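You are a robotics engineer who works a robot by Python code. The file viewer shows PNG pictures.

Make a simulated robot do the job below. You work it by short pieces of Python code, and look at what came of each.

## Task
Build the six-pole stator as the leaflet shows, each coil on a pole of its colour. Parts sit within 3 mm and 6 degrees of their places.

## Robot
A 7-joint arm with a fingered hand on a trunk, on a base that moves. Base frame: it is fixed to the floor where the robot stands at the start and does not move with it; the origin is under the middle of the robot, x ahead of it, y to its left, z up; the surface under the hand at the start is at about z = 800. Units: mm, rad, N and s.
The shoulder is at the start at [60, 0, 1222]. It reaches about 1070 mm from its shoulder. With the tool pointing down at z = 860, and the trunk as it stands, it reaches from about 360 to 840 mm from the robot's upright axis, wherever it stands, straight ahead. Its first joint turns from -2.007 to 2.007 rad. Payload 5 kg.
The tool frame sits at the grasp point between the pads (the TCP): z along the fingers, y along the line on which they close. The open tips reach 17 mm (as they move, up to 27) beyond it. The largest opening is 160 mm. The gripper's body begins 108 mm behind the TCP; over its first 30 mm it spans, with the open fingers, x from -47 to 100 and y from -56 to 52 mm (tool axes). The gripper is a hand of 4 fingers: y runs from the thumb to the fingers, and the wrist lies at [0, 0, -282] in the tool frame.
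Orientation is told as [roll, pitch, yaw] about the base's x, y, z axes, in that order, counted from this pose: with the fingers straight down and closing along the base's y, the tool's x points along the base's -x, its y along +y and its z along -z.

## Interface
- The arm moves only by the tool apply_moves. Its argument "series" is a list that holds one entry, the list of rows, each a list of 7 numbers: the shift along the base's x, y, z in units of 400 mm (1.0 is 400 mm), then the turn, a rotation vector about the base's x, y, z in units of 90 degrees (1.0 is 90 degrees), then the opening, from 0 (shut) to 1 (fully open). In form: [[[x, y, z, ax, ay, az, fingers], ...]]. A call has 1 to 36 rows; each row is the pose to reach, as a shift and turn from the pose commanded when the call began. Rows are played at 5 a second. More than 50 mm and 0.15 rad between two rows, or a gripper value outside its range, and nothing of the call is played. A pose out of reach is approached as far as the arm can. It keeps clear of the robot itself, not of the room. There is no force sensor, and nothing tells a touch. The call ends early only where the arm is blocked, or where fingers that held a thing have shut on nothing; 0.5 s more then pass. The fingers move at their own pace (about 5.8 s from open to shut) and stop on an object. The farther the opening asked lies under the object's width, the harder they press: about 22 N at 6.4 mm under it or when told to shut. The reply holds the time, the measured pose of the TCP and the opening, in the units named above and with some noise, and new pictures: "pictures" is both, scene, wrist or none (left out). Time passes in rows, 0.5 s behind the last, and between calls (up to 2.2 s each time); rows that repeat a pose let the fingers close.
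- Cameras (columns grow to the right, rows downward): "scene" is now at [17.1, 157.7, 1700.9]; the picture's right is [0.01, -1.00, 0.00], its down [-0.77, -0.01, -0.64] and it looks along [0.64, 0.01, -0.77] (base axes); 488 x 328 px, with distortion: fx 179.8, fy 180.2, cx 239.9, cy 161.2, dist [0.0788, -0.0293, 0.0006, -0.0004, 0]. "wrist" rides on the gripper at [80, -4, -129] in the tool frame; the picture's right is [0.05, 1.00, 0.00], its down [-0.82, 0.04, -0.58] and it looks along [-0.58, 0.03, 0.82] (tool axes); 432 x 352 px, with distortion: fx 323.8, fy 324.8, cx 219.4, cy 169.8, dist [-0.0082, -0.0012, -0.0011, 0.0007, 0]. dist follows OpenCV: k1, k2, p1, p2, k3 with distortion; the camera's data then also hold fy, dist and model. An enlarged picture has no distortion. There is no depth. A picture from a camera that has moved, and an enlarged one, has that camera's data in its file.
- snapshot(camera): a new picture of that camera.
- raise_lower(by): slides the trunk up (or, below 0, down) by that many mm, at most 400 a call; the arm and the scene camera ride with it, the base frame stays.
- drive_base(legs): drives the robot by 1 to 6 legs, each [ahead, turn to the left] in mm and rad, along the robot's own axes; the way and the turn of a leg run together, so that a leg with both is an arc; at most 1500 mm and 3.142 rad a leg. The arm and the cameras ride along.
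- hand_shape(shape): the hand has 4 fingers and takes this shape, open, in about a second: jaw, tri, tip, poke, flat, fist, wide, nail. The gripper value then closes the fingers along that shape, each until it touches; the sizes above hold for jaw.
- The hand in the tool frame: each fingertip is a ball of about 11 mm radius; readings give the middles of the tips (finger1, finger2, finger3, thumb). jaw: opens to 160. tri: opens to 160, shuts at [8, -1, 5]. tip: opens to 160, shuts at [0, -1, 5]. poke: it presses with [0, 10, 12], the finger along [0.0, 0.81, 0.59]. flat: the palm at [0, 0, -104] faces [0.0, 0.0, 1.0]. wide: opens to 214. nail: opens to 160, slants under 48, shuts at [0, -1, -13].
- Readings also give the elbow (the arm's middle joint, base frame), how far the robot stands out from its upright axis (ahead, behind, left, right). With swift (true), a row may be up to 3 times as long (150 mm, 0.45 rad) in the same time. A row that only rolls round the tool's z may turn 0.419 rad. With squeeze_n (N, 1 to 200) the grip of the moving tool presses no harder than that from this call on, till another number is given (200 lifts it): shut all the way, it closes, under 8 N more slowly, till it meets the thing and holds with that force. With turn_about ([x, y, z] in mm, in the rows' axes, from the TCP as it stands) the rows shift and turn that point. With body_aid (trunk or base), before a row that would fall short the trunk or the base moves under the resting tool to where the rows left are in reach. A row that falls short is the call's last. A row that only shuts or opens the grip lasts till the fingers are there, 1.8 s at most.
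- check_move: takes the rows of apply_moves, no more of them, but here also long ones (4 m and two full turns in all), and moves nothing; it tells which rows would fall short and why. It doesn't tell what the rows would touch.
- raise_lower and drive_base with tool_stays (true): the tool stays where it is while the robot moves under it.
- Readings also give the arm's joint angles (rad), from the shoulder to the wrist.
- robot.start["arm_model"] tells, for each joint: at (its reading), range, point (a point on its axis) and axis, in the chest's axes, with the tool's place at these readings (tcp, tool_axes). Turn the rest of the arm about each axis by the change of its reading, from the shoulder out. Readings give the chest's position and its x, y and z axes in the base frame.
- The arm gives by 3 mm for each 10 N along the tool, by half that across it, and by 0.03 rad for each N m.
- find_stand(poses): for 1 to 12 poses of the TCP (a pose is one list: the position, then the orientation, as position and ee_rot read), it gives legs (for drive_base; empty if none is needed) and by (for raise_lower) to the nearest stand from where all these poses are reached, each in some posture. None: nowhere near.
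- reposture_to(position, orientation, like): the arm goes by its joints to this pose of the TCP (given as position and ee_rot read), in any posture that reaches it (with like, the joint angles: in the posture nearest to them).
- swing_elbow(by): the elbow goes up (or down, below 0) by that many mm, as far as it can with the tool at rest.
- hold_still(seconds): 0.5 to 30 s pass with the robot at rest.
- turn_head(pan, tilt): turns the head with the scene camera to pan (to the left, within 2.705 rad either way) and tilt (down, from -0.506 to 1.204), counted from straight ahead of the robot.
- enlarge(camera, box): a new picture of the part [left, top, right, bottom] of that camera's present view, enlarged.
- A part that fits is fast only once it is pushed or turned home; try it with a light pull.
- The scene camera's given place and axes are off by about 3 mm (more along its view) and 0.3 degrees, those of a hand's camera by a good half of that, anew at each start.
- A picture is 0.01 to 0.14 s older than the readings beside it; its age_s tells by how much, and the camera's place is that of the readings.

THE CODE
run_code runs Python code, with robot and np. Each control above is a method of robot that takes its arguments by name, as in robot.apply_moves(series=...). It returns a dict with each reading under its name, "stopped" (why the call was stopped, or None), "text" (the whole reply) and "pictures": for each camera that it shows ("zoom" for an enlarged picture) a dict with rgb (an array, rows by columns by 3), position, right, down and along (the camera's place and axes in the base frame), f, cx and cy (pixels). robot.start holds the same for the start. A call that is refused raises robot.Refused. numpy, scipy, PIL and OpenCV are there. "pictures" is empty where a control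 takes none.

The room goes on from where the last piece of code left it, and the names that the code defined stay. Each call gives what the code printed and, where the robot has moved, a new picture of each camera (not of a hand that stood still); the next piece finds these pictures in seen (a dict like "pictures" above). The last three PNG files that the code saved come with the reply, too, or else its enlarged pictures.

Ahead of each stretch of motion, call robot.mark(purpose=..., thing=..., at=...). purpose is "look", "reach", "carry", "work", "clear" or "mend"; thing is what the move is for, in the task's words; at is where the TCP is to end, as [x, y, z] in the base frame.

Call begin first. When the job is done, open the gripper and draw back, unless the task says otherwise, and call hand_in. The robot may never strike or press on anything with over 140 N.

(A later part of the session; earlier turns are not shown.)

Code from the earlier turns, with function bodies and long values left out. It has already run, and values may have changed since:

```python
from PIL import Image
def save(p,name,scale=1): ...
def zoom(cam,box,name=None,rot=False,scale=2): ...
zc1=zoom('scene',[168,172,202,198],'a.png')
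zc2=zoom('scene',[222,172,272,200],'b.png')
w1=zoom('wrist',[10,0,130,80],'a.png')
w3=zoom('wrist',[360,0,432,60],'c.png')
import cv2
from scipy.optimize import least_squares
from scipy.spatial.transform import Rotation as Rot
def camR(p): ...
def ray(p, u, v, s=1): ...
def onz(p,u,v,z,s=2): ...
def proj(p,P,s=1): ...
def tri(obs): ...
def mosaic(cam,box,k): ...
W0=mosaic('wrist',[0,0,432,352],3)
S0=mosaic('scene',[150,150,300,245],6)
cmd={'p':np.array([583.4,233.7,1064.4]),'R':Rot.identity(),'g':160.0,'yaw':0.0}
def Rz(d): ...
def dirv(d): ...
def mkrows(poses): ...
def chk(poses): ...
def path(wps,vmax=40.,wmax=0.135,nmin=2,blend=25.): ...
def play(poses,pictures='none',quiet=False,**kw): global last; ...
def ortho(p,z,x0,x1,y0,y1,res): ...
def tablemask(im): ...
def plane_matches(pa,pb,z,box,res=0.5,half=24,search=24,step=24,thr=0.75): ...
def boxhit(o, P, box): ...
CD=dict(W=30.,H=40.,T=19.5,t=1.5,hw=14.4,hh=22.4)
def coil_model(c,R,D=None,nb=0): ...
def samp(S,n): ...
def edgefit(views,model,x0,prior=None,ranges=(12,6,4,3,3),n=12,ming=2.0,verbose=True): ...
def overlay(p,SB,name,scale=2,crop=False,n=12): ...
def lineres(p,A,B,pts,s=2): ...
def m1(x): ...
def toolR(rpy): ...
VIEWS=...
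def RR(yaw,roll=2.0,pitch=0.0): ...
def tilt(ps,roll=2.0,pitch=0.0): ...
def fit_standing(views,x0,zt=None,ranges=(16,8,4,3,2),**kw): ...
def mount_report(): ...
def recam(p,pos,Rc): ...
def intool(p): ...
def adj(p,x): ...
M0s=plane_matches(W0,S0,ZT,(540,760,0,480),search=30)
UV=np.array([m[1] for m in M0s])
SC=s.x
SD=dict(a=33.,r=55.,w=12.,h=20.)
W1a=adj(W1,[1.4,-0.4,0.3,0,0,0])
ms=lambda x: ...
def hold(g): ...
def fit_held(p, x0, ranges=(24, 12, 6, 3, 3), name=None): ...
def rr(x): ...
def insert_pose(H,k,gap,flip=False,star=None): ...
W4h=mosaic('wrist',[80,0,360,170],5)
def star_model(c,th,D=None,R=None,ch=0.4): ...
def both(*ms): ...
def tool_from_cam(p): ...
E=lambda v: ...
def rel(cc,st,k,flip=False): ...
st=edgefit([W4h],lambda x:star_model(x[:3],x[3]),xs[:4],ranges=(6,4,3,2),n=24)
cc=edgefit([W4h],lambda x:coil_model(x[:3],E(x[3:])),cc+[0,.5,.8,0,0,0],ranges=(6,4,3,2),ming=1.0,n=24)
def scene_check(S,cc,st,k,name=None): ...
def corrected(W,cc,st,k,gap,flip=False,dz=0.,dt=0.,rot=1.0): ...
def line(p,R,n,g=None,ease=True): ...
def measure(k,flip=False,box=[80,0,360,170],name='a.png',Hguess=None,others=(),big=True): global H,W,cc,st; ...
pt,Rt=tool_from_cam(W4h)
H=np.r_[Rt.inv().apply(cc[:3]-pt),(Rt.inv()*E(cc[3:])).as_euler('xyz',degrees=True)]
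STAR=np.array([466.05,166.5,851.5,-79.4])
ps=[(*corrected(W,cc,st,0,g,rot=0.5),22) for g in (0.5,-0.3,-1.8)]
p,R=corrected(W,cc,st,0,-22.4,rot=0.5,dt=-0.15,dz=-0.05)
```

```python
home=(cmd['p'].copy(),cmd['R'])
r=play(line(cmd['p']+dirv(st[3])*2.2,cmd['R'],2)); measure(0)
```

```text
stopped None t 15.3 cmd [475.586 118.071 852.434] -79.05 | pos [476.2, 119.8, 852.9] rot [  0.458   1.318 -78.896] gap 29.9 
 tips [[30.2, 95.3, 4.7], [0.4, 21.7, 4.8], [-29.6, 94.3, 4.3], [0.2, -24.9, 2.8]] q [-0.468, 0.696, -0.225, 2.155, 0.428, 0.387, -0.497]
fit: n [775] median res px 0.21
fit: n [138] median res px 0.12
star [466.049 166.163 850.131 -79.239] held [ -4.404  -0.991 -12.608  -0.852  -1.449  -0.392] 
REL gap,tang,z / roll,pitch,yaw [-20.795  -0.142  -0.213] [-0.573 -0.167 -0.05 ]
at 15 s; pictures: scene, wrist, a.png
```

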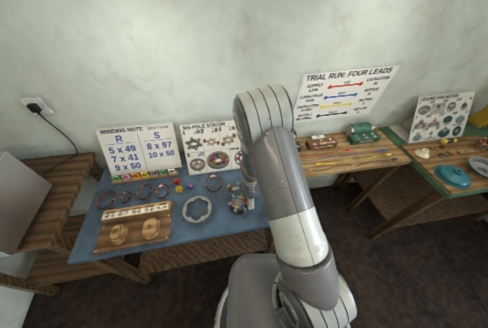

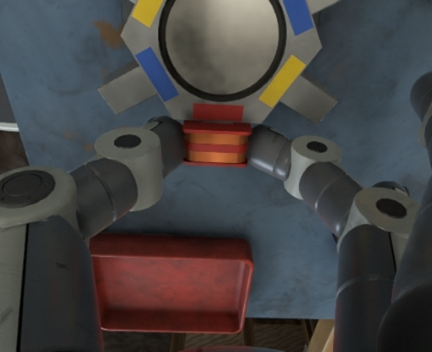

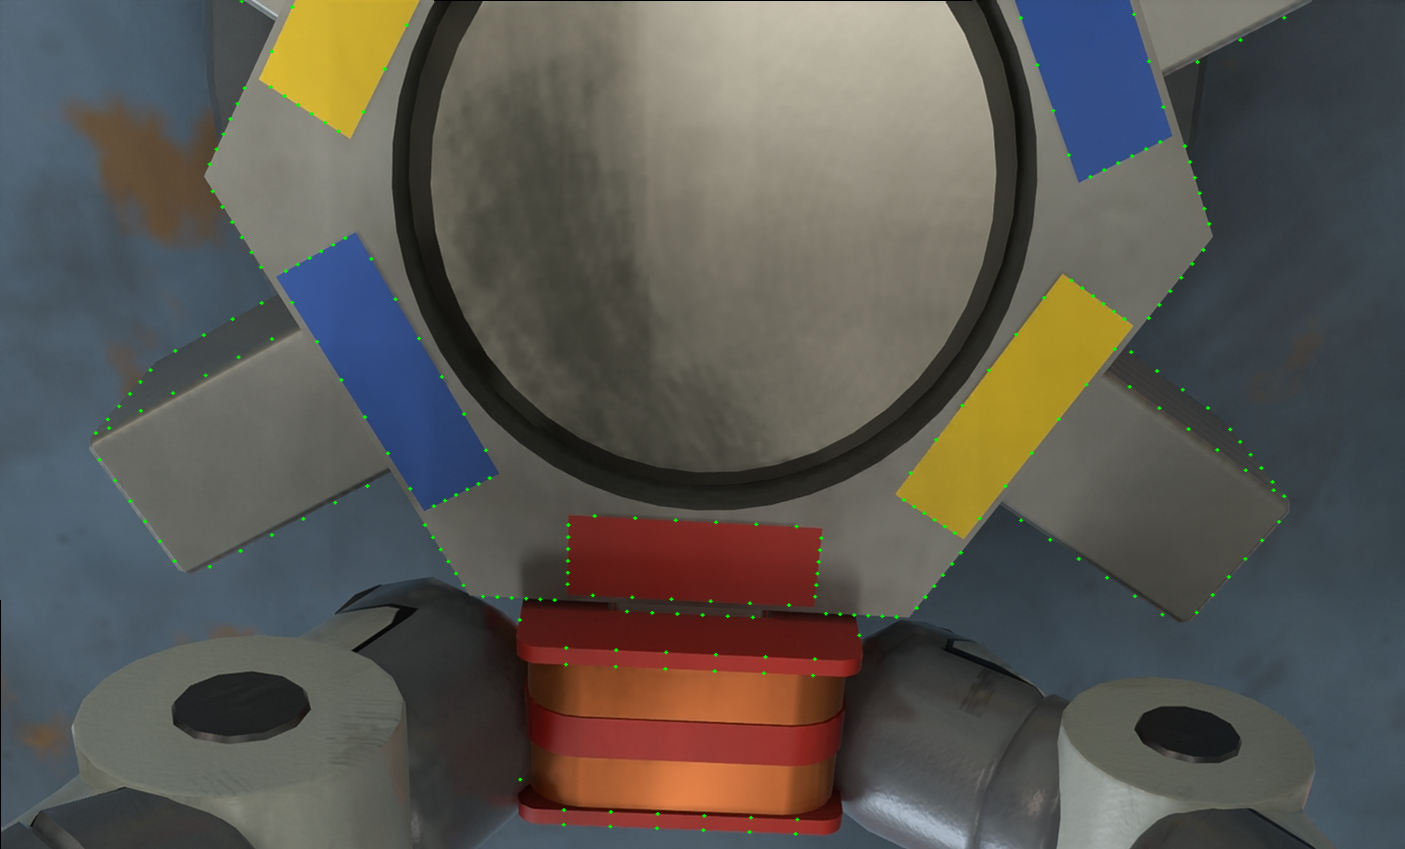

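```python
u=dirv(-79.33)
r=play([(home[0]-u*0.3,home[1],22),(home[0]-u*2.0,home[1],22),(home[0]-u*2.3,home[1],22)]); measure(0)
r=play(line(home[0]+u*2.0,home[1],2)); measure(0,name='b.png')
```

```text
stopped None t 16.0 cmd [474.753 122.493 852.434] -79.05 | pos [475.9, 120.4, 852.4] rot [  0.516   1.203 -78.954] gap 29.9 
 tips [[30.2, 95.3, 4.7], [0.4, 21.7, 4.8], [-29.6, 94.3, 4.3], [0.2, -24.9, 2.8]] q [-0.476, 0.696, -0.229, 2.155, 0.428, 0.387, -0.49]
fit: n [745] median res px 0.2
fit: n [110] median res px 0.13
star [464.377 167.351 851.027 -79.153] held [ -4.054  -0.933 -12.572  -0.816  -1.486  -0.417] 
REL gap,tang,z / roll,pitch,yaw [-21.697   0.023  -0.268] [-0.42  -0.211 -0.117]
stopped None t 16.7 cmd [475.549 118.268 852.434] -79.05 | pos [475.1, 119.5, 852.3] rot [  0.458   1.261 -78.839] gap 29.9 
 tips [[30.2, 95.3, 4.7], [0.4, 21.7, 4.8], [-29.6, 94.3, 4.3], [0.2, -24.9, 2.8]] q [-0.468, 0.696, -0.223, 2.155, 0.428, 0.386, -0.496]
fit: n [770] median res px 0.24
fit: n [110] median res px 0.12
star [465.288 167.234 852.057 -79.252] held [ -4.42   -0.885 -12.462  -0.482  -1.475  -0.245] 
REL gap,tang,z / roll,pitch,yaw [-21.504  -0.028  -0.357] [-0.055 -0.039  0.157]
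at 17 s; pictures: scene, wrist, a.png, b.png
```

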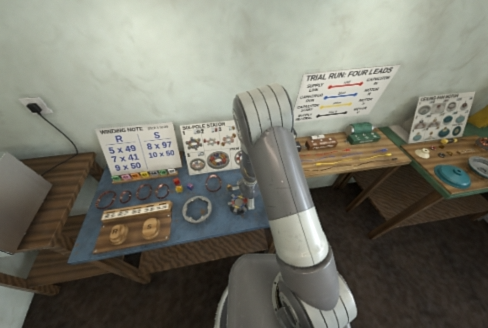

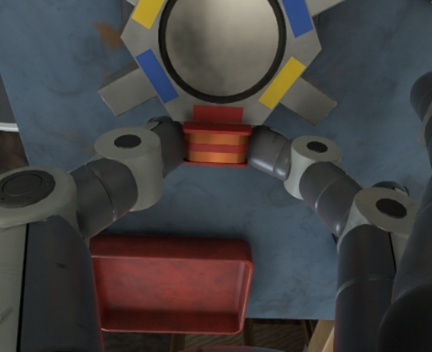

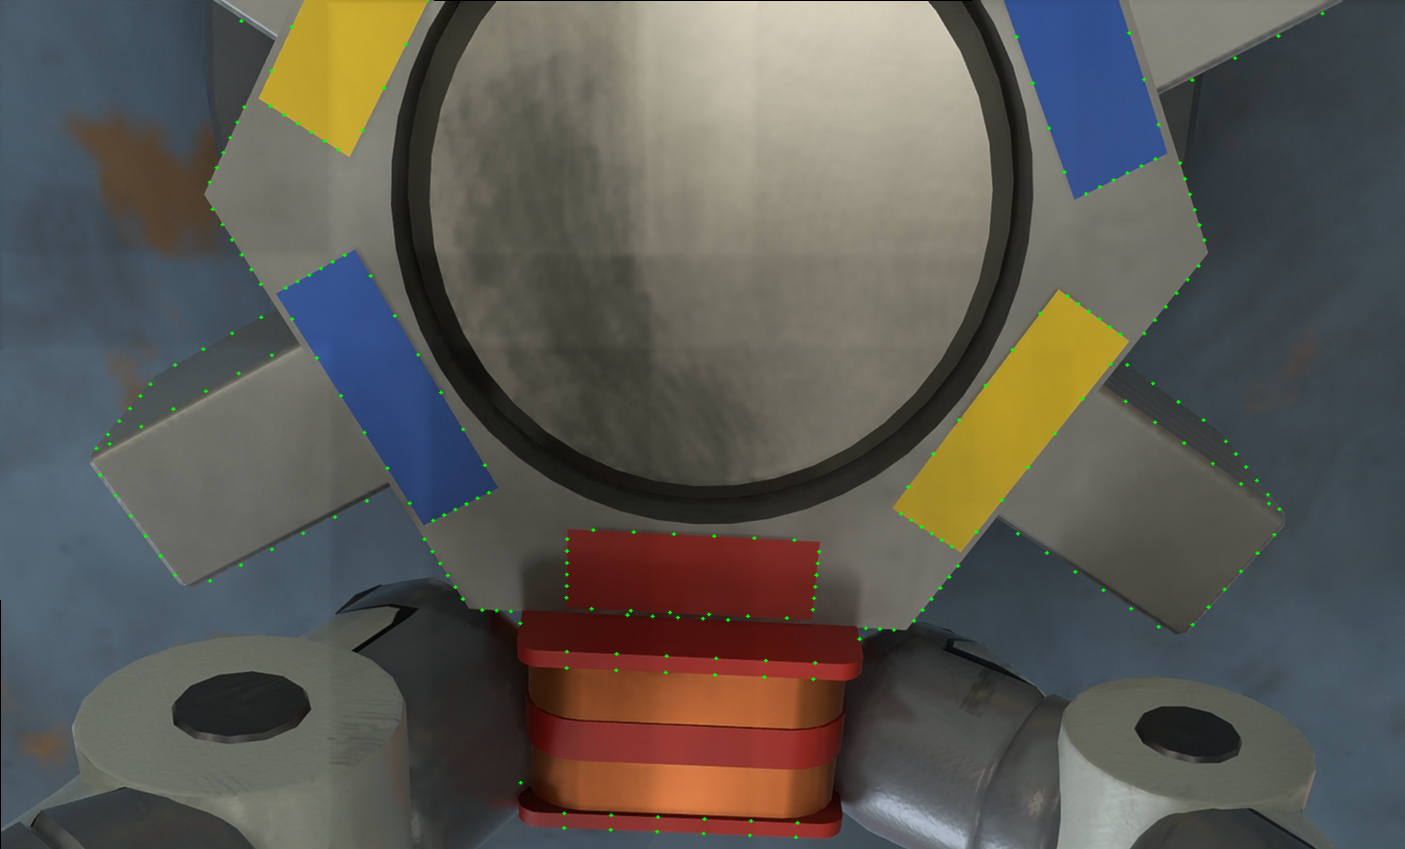

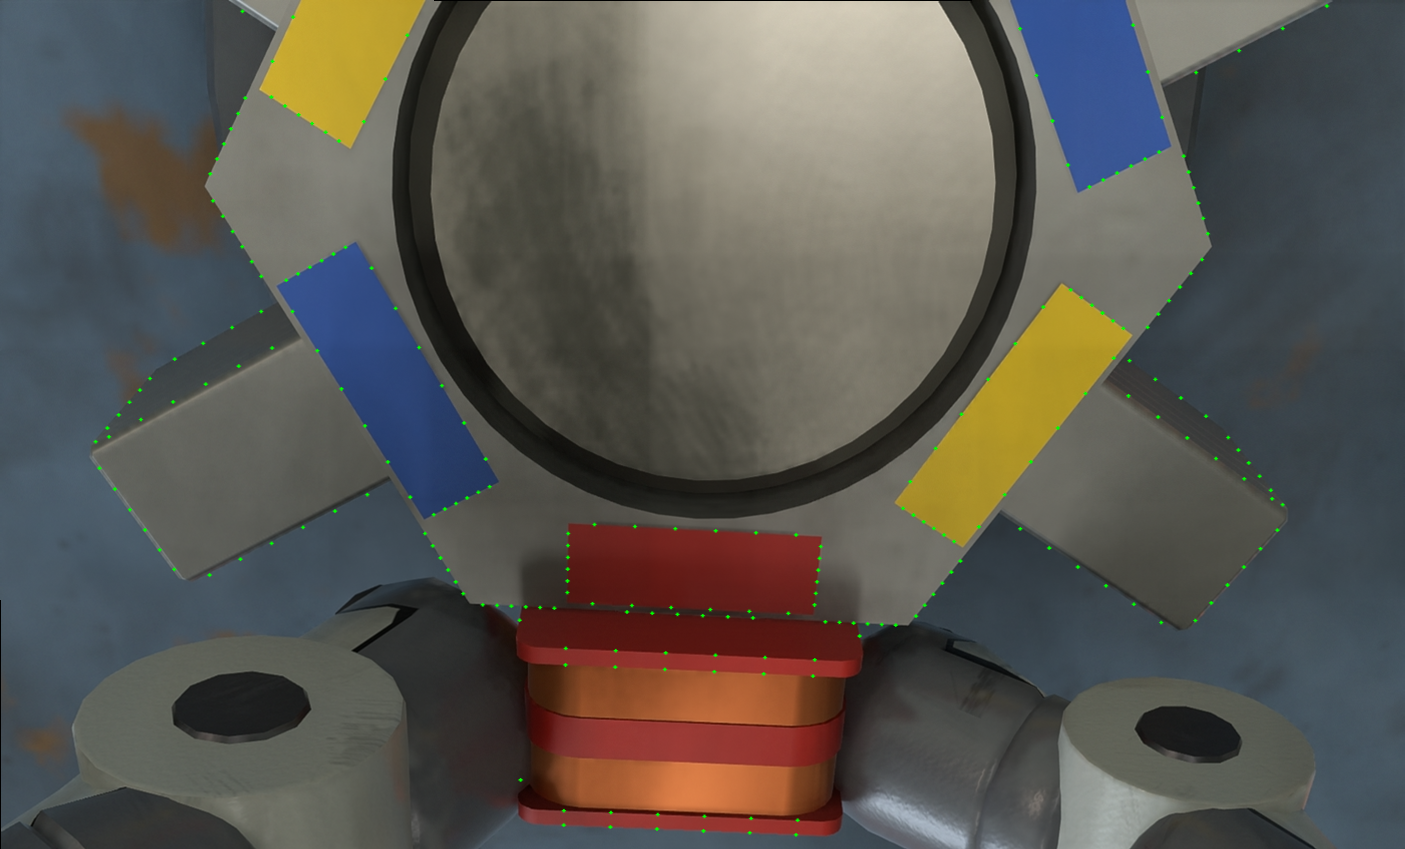

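```python
r=play(line(home[0]+u*3.6,home[1],1)); measure(0,name='b.png')
```

```text
stopped None t 17.2 cmd [475.846 116.695 852.434] -79.05 | pos [475.1, 117.1, 853.5] rot [  0.458   1.261 -78.839] gap 29.9 
 tips [[30.2, 95.3, 4.7], [0.4, 21.7, 4.8], [-29.6, 94.3, 4.3], [0.2, -24.9, 2.8]] q [-0.463, 0.695, -0.223, 2.157, 0.428, 0.386, -0.499]
fit: n [767] median res px 0.25
fit: n [145] median res px 0.14
star [465.164 166.745 850.625 -79.326] held [ -4.394  -0.943 -12.585  -0.656  -1.488  -0.288] 
REL gap,tang,z / roll,pitch,yaw [-19.409  -0.402  -0.312] [-0.36  -0.095  0.09 ]
at 17 s; pictures: scene, wrist, b.png
```

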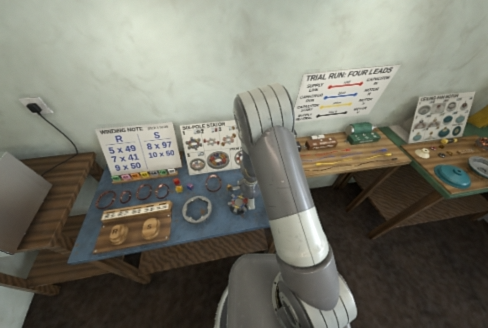

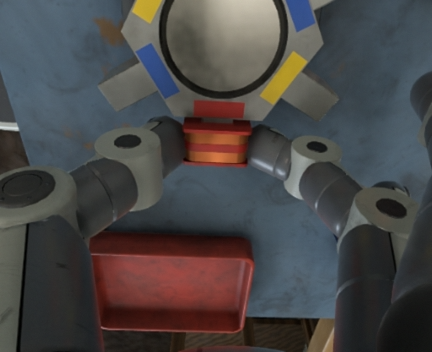

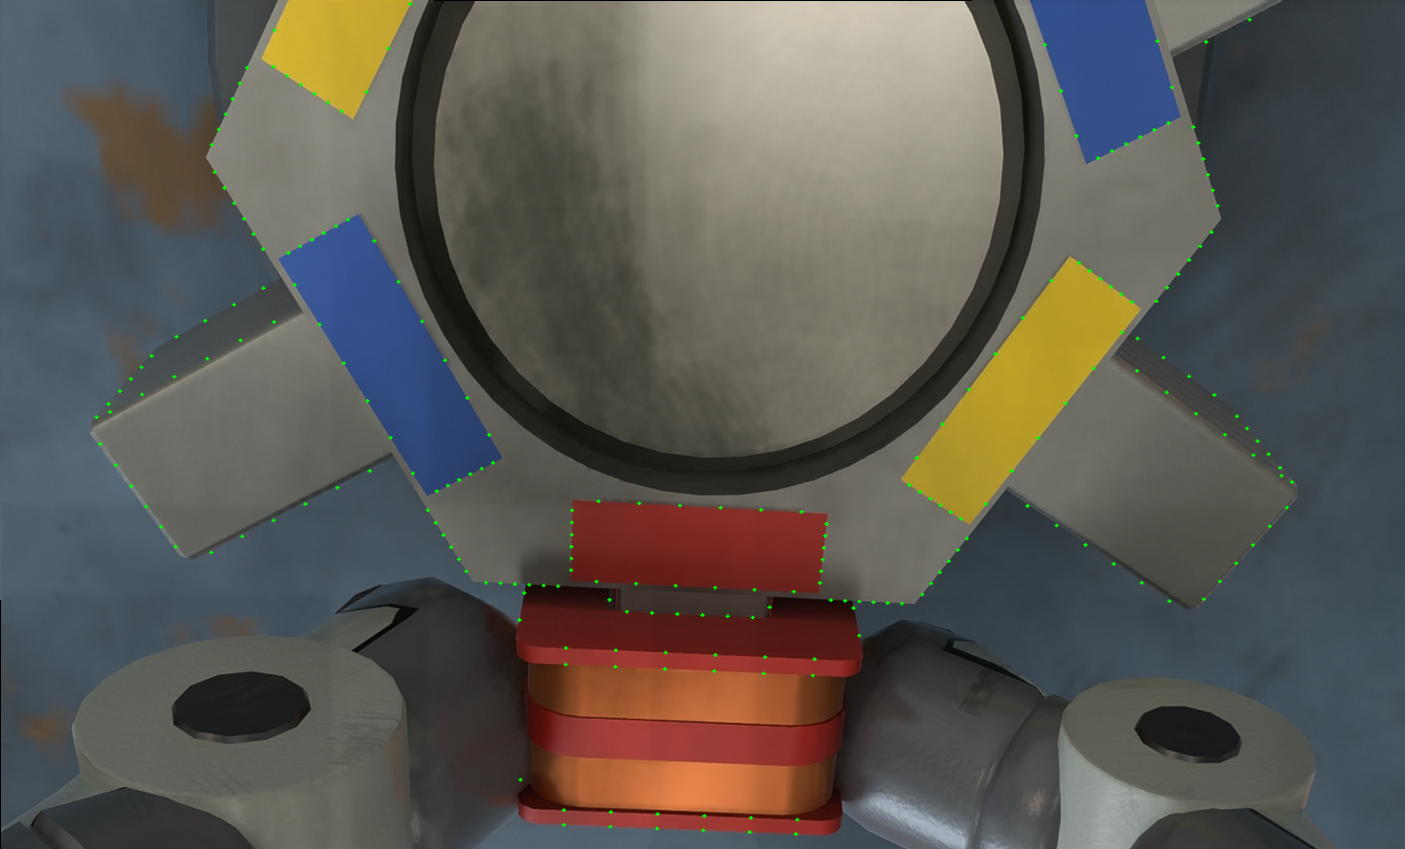

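```python
ZT=799.3; STAR=np.array([465.8,166.0,851.3,-79.3])
# scene calibration anew: table texture + star
PW2=np.array([onz(W0,*m[0],ZT,1) for m in M0s])
Sst=samp(star_model(np.array([462.44,165.2,857.8]),-79.28)[0],1)[0]; UVs=proj(adj(S0,SC),Sst); Sst2=samp(star_model(STAR[:3],STAR[3])[0],1)[0]
s=least_squares(lambda x:np.r_[((proj(adj(S0,x),PW2)-UV)/3).ravel(),((proj(adj(S0,x),Sst2)-UVs)/3).ravel(),np.array(x[:3])/3.5,np.array(x[3:])/0.3],SC,loss='soft_l1'); SC2=s.x; print(SC2)
COIL={}
for nm,p,x0 in[('red1',zc1,[610,531,30.5]),('yel1',zc1,[560,505,3]),('blu1',zc1,[576,447,-28]),('blu2',zc2,[605,33,42]),('red2',zc2,[583,111,3])]:
    x,sb=fit_standing([adj(p,SC2)],x0,ZT,ranges=(8,5,3,2,2)); COIL[nm]=x; print(nm,x)
print('blu1 wrist',fit_standing([w3],np.r_[COIL['blu1'],ZT],ranges=(20,10,5,3,2))[0],'blu2 wrist',fit_standing([w1],np.r_[COIL['blu2'],ZT],ranges=(10,5,3,2))[0])
zy=zoom('scene',[214,174,254,201]); x,sb=fit_standing([adj(zy,SC2)],[568,218,-26],ZT,ranges=(8,5,3,2,2)); COIL['yel2']=x; print(x); overlay(adj(zy,SC2),sb,'b.png',n=4)
overlay(adj(zc1,SC2),both(*[coil_model(np.r_[COIL[k][:2],ZT+18.9],Rz(COIL[k][2])) for k in('red1','yel1','blu1')]),'c.png',n=4)
S1=mosaic('scene',[110,150,300,245],6)
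im,xs_,ys_=ortho(adj(S1,SC2),ZT+5,340,760,-40,720,0.6)
for X in range(350,760,50): cv2.line(im,(0,int((760-X)/.6)),(im.shape[1],int((760-X)/.6)),(255,255,255),1); cv2.putText(im,str(X),(2,int((760-X)/.6)-2),0,.45,(255,255,0))
for Y in range(0,720,50): cv2.line(im,(int((720-Y)/.6),0),(int((720-Y)/.6),im.shape[0]),(255,255,255),1); cv2.putText(im,str(Y),(int((720-Y)/.6)+2,im.shape[0]-4),0,.45,(255,255,0))
Image.fromarray(im).save('a.png')
```

```text
[-0.475 -0.22   5.597 -0.264 -0.29   0.073]
fit: n [155] median res px 0.19
red1 [608.934 530.962  32.929]
fit: n [168] median res px 0.31
yel1 [559.627 504.53    3.916]
fit: n [164] median res px 0.24
blu1 [575.469 447.088 -27.611]
fit: n [145] median res px 0.25
blu2 [605.615  32.03   42.224]
fit: n [158] median res px 0.3
red2 [582.924 110.516   3.255]
fit: n [100] median res px 0.46
fit: n [166] median res px 0.13
blu1 wrist [581.8   466.539 -27.703 767.329] blu2 wrist [605.697  33.037  42.036 800.644]
fit: n [94] median res px 0.53
[567.702 218.162 -25.786]
at 17 s; pictures: b.png, c.png, a.png
```

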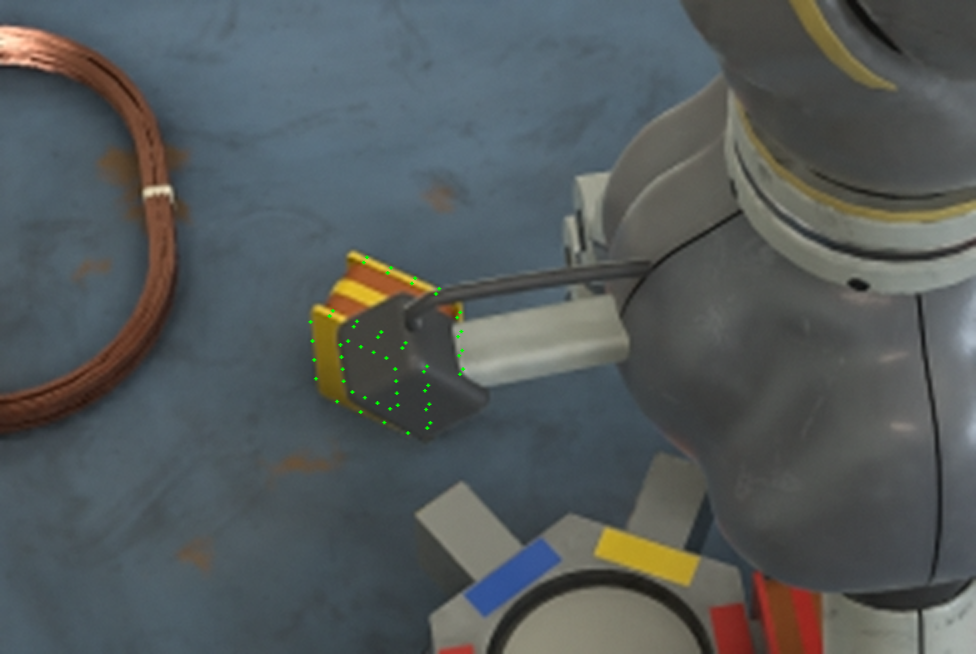

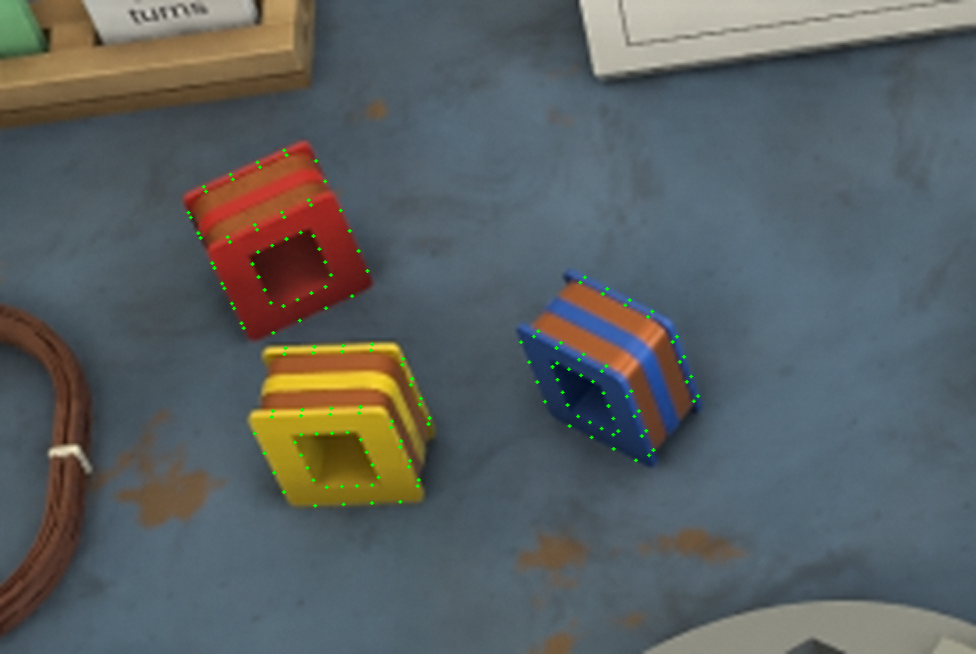

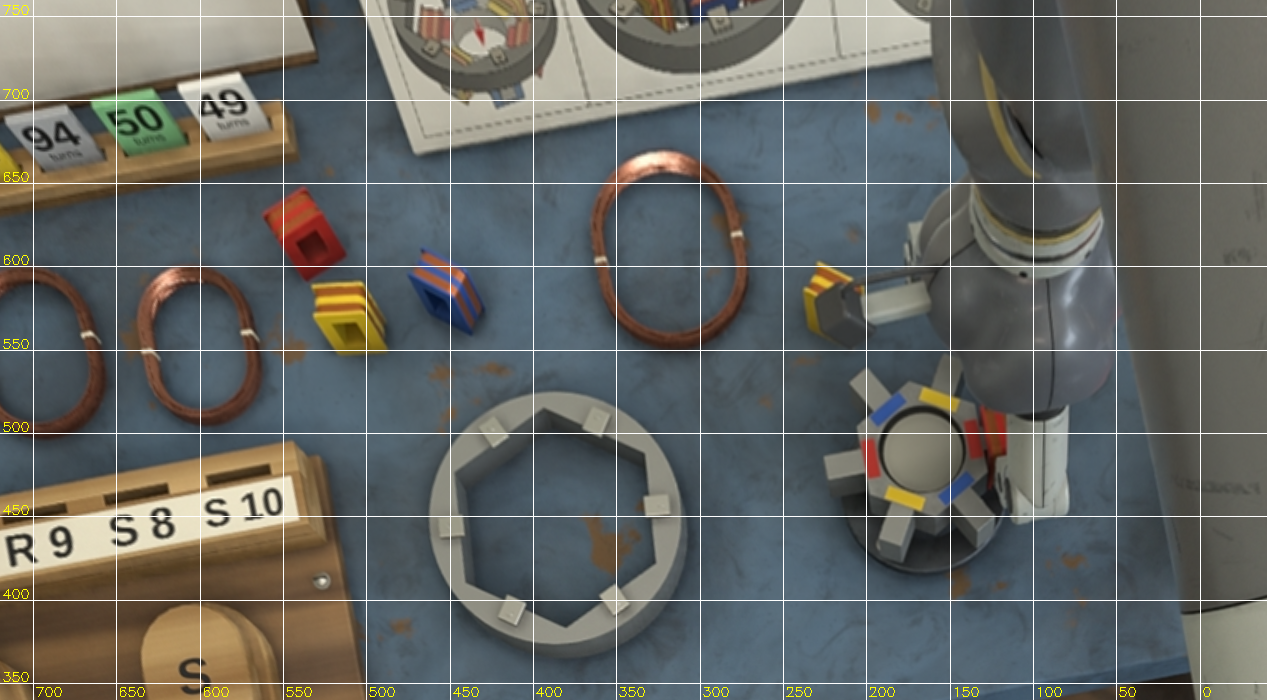

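```python
LP=np.array([tri([(W1a,*a,1),(W0,*b,1)])[0] for a,b in[((569,929),(341,555)),((636,795),(395,472)),((450,729),(268,438)),((861,913),(540,535)),((775,786),(493,461)),((1040,902),(663,520))]]); print(LP)
nL=np.linalg.svd(LP-LP.mean(0))[2][2]; nL*=np.sign(nL[2]); print('leaflet normal',nL)
r=play([(home[0]+u*1.0,home[1],22),(home[0]-u*0.6,home[1],22)],quiet=True)
robot.mark(purpose='clear',thing='red coil',at=[float(v) for v in cmd['p']+[0,0,45]])
ps=hold(42)+[(cmd['p']+u*d+[0,0,z],cmd['R'],42) for d,z in((0.5,6),(1.5,22),(2,45))]
r=play(ps,quiet=True)
c=COIL['red1']; pg=np.r_[c[:2],ZT+33]+dirv(c[2])*4.2
robot.mark(purpose='reach',thing='red coil',at=[float(v) for v in pg])
ps=tilt(path([(cmd['p']+[8,25,18],-70,46),(pg+[-10,-30,75],c[2]-4,46),(pg+[0,0,42],c[2],46)],vmax=45,wmax=0.14,blend=40)); print(len(ps))
r=play(ps)
def look_coil(nm,name='a.png'):
    global Wc
    p=robot.snapshot(camera='wrist')['pictures']['wrist']; c=COIL[nm]
    uv=proj(p,np.r_[c[:2],ZT+19])[0]; x0=int(np.clip(uv[0]-48,0,432-96)); y0=int(np.clip(uv[1]-39,0,352-78))
    Wc=zoom('wrist',[x0,y0,x0+96,y0+78])
    x=edgefit([Wc],lambda x:coil_model(np.r_[x,ZT+18.9],Rz(c[2])),c[:2],ranges=(40,24,12),verbose=False)
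    x,sb=fit_standing([Wc],np.r_[x,c[2],ZT],ranges=(10,6,4,3,2),ming=1.2); overlay(Wc,sb,name)
    pt,Rt=tool_from_cam(Wc); loc=Rt.inv().apply(np.r_[x[:2],x[3]+CD['H']/2]-pt)
    inc=cmd['p']+(np.r_[x[:2],x[3]+CD['H']/2]-pt); yw=x[2]+(cmd['R'].as_euler('xyz',degrees=True)[2]-Rt.as_euler('xyz',degrees=True)[2]+180)%360-180
    print(nm,'by camera',x,'in commanded frame',inc,yw); return inc,yw
inc,yw=look_coil('red1')
z=zoom('scene',[222,186,266,218],'b.png')
```

```text
[[771.421 103.209 858.742]
 [749.224 121.377 824.899]
 [746.997  58.2   804.056]
 [756.047 190.377 858.469]
 [741.814 165.635 823.981]
 [745.92  242.689 858.128]]
leaflet normal [-0.86  -0.148  0.488]
17
stopped None t 23.8 cmd [612.459 533.245 874.3  ] 32.93 | pos [611.1, 533.9, 874.1] rot [ 2.12   0.172 32.773] gap 46.0 
 tips [[30.2, 123.9, -15.2], [-0.3, 32.6, 5.2], [-29.8, 121.9, -13.2], [0.2, -35.3, 4.2]] q [-0.731, 1.358, 0.08, 0.595, -0.447, 1.405, -1.778]
fit: n [137] median res px 0.16
red1 by camera [609.256 528.505  33.022 800.372] in commanded frame [610.313 530.205 818.897] 33.12563650834451
at 24 s; pictures: scene, wrist, a.png, b.png
```

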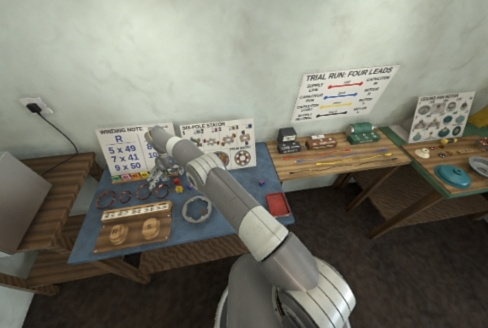

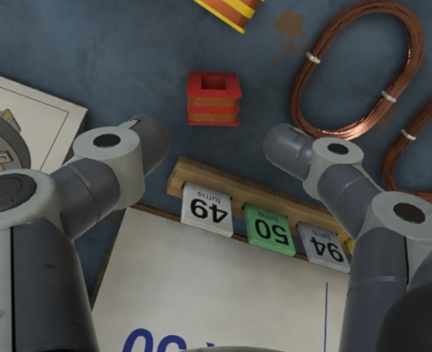

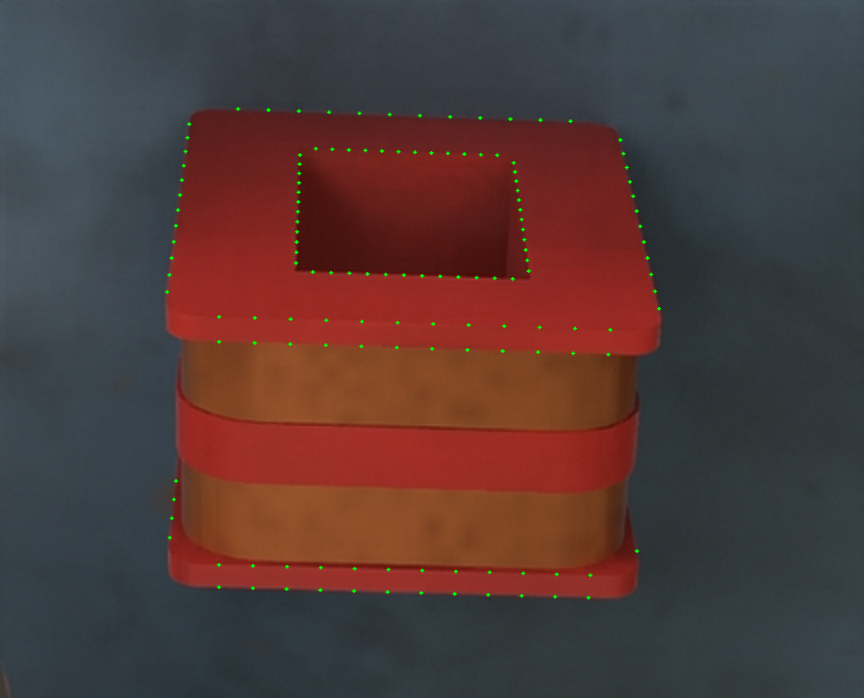

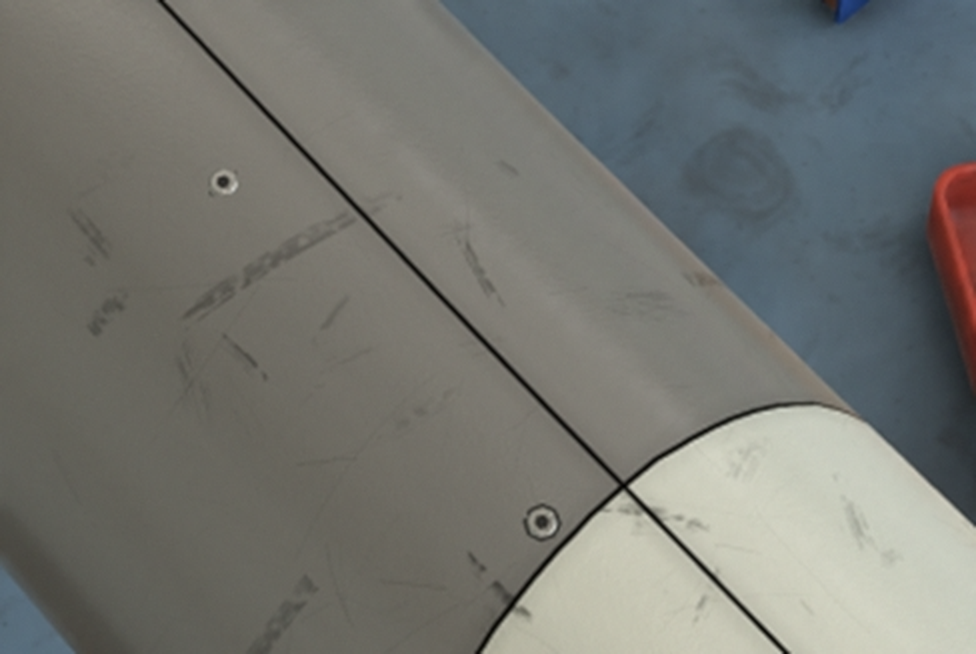

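```python
Rg=RR(yw,1.0); pg=inc-Rg.apply([-4.3,-0.9,-14.0])
Hn=np.array([-4.3,-1.0,-12.8,-0.5,-1.0,-0.2])
p,R=insert_pose(Hn,3,4); print(pg,p,chk([(pg,Rg,42),(pg+[0,0,50],Rg,42),(p+[0,0,30],R,42),(p,R,42),(*insert_pose(Hn,3,-23),42)]))
r=play(line(pg,Rg,4,40)+[(pg,Rg,40),(pg,Rg,22)])
Wc=zoom('wrist',[176,92,264,170]); H=fit_held(Wc,Hn,name='a.png'); print(H)
```

```text
[613.556 533.104 832.911] [451.345 237.631 853.031] every row is in reach
fingertips at the last pose, as now bent (base frame): [[341.0, 159.0, 870.0], [424.0, 205.0, 847.0], [331.0, 218.0, 867.0], [491.0, 218.0, 849.0]]
stopped None t 26.5 cmd [613.556 533.104 832.911] 33.13 | pos [612.8, 533.6, 832.1] rot [ 1.089  0.    33.174] gap 26.9 
 tips [[29.7, 108.4, -2.6], [0.6, 21.4, 6.4], [-29.3, 106.8, -1.6], [-0.3, -26.1, 2.7]] q [-0.742, 1.457, 0.073, 0.503, -0.454, 1.393, -1.773]
fit: n [135] median res px 0.19
[ -5.228  -0.742 -12.599  -1.268  -1.558   0.314]
at 27 s; pictures: scene, wrist, a.png
```

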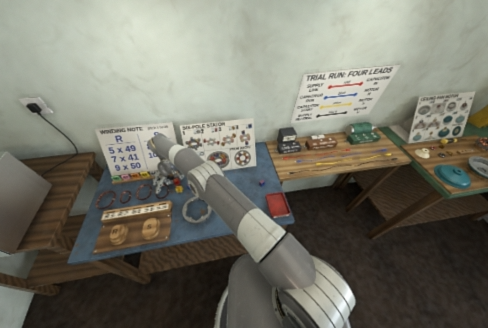

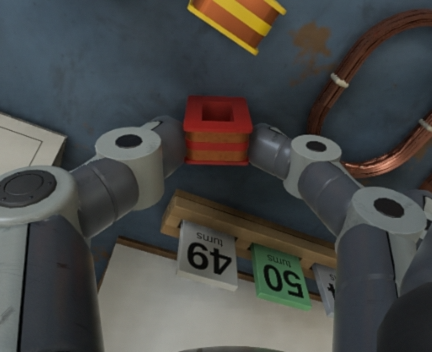

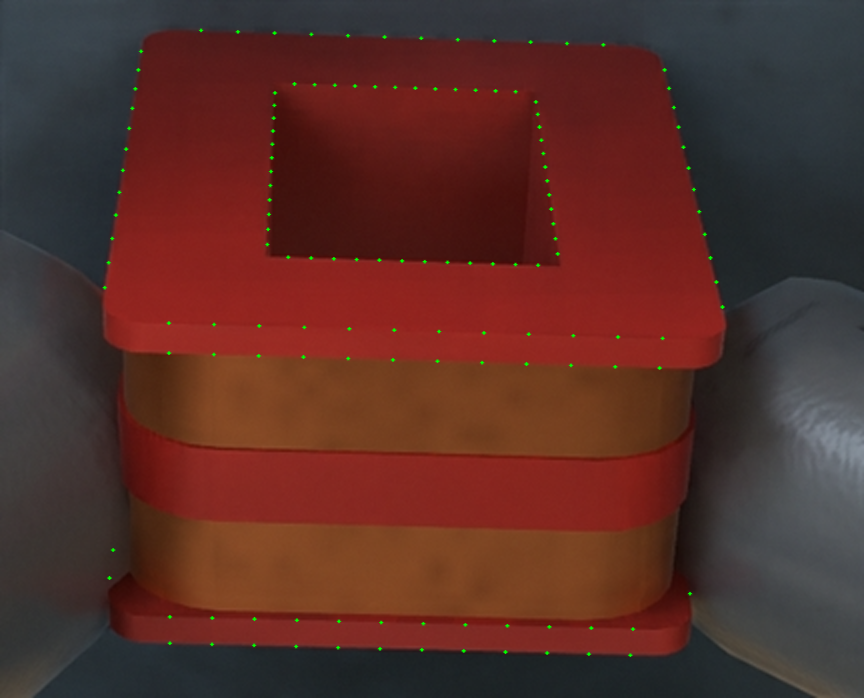

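```python
p,R=insert_pose(H,3,4); e=R.as_euler('xyz',degrees=True); u=dirv(STAR[3]+180)
robot.mark(purpose='carry',thing='red coil',at=[float(v) for v in insert_pose(H,3,-21.6)[0]])
ps=tilt(path([(cmd['p']+[-3,-2,58],cmd['yaw'],22),(p+u*45+[15,0,35],e[2]-6,22),(p+u*10+[0,0,2],e[2],22),(p,e[2],22)],vmax=42,blend=30),e[0],e[1]); print(len(ps))
r=play(ps); measure(3,others=(0,))
z=zoom('scene',[205,175,275,225],'b.png')
```

```text
13
stopped None t 29.9 cmd [451.608 238.752 852.765] 100.42 | pos [453.0, 240.0, 852.6] rot [  1.432   1.662 100.497] gap 26.9 
 tips [[30.3, 95.5, 4.9], [0.6, 21.4, 6.4], [-29.9, 96.6, 5.0], [-0.3, -26.1, 2.7]] q [-0.326, 0.749, 0.269, 2.033, -0.606, 0.527, -2.496]
fit: n [563] median res px 0.18
fit: n [218] median res px 0.22
star [467.839 167.235 851.65  -79.392] held [ -5.033  -0.651 -13.003  -1.351  -1.545   0.312] 
REL gap,tang,z / roll,pitch,yaw [ 5.173 -0.496 -0.033] [-0.095  0.173  0.038]
at 30 s; pictures: scene, wrist, a.png, b.png
```

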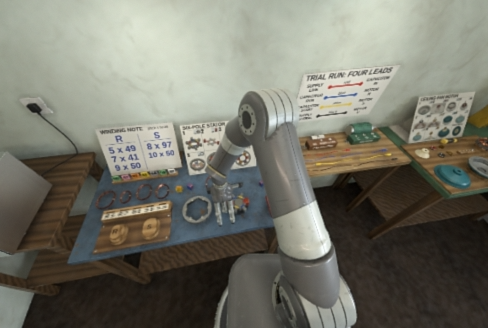

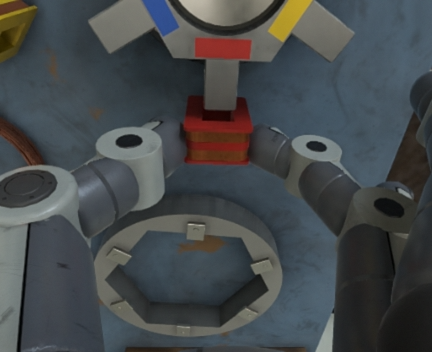

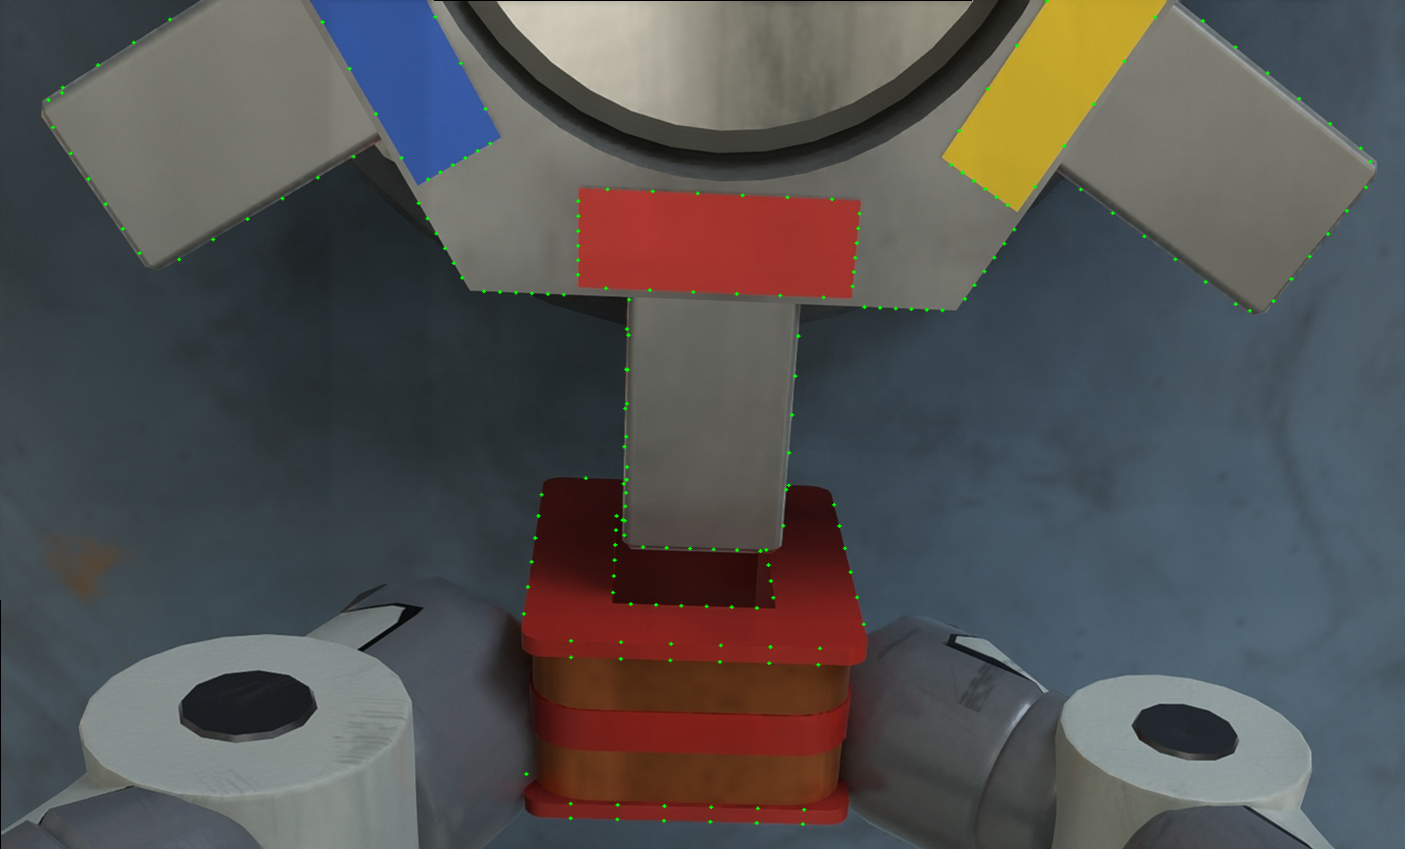

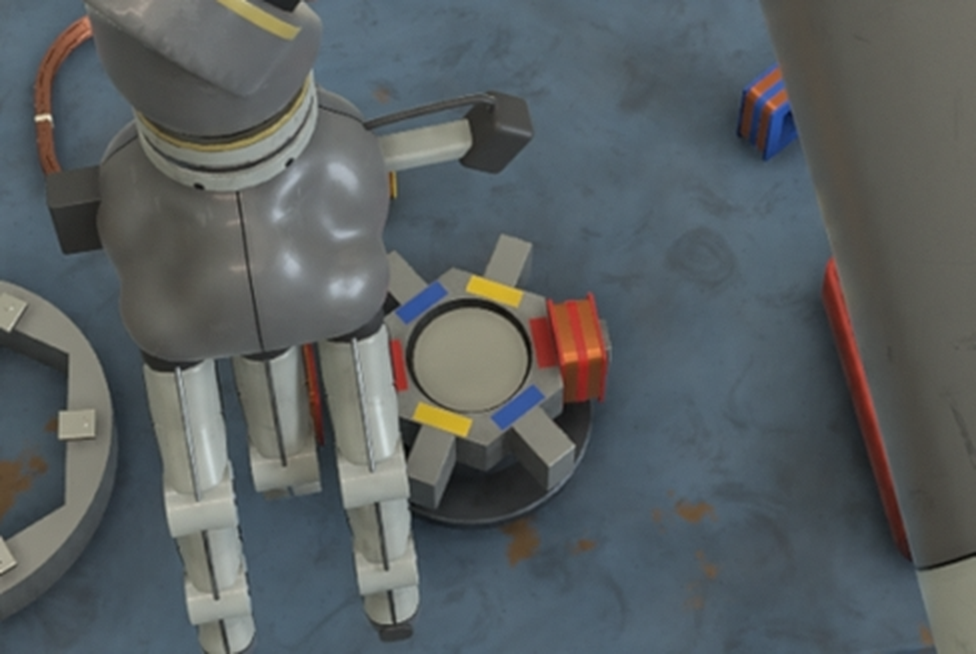

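```python
WRing=mosaic('wrist',[85,185,295,345],4); WRing_st=st.copy()
ps=[(*corrected(W,cc,st,3,g,rot=0.5),22) for g in (2.5,0.7,-0.4,-1.8)]
r=play(ps); measure(3,others=(0,))
```

```text
stopped None t 31.2 cmd [452.422 231.792 852.82 ] 100.4 | pos [452.5, 231.2, 852.1] rot [  1.432   1.662 100.382] gap 26.9 
 tips [[30.3, 95.5, 4.9], [0.6, 21.4, 6.4], [-29.9, 96.6, 5.0], [-0.3, -26.1, 2.7]] q [-0.326, 0.742, 0.251, 2.047, -0.585, 0.513, -2.519]
fit: n [653] median res px 0.28
fit: n [184] median res px 0.17
star [467.389 166.519 851.77  -79.161] held [ -5.058  -0.688 -12.966  -1.321  -0.821   0.367] 
REL gap,tang,z / roll,pitch,yaw [-2.735  0.418 -0.278] [-0.024  0.876 -0.075]
at 31 s; pictures: scene, wrist, a.png
```

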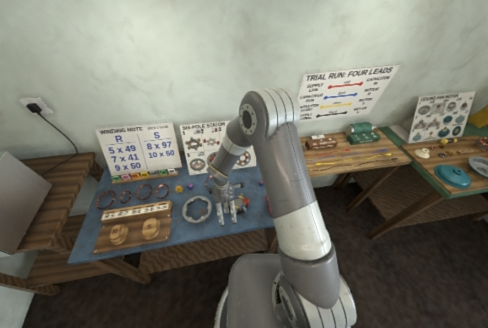

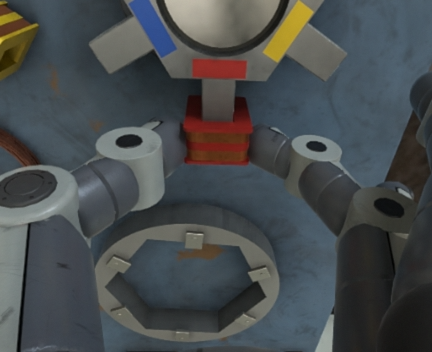

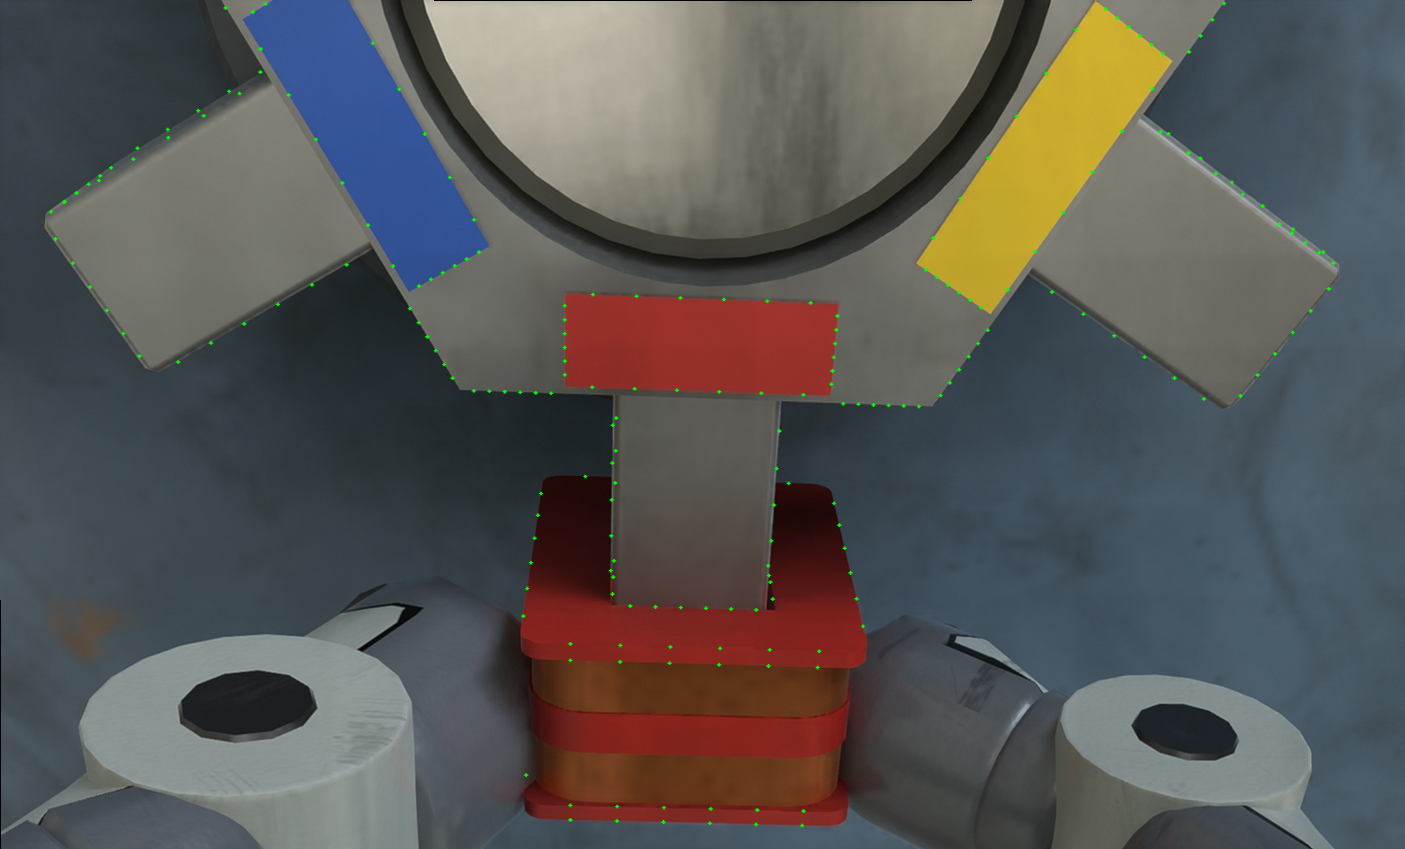

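```python
p,R=corrected(W,cc,st,3,-23.2,rot=0.5,dt=0.1,dz=-0.1)
robot.mark(purpose='work',thing='red coil',at=[float(v) for v in p])
r=play(line(p,R,6)); measure(3,others=(0,))
```

```text
stopped None t 32.6 cmd [456.595 211.655 853.108] 100.44 | pos [457.2, 212.4, 852.4] rot [  1.146   1.203 100.497] gap 26.9 
 tips [[30.3, 95.5, 4.9], [0.6, 21.4, 6.4], [-29.9, 96.6, 5.0], [-0.3, -26.1, 2.7]] q [-0.272, 0.731, 0.258, 2.07, -0.588, 0.49, -2.55]
fit: n [737] median res px 0.27
fit: n [108] median res px 0.16
star [467.654 165.006 849.604 -78.916] held [ -5.019  -0.614 -12.873  -0.972  -1.257   0.701] 
REL gap,tang,z / roll,pitch,yaw [-21.807  -0.131  -0.131] [0.32  0.013 0.152]
at 33 s; pictures: scene, wrist, a.png
```

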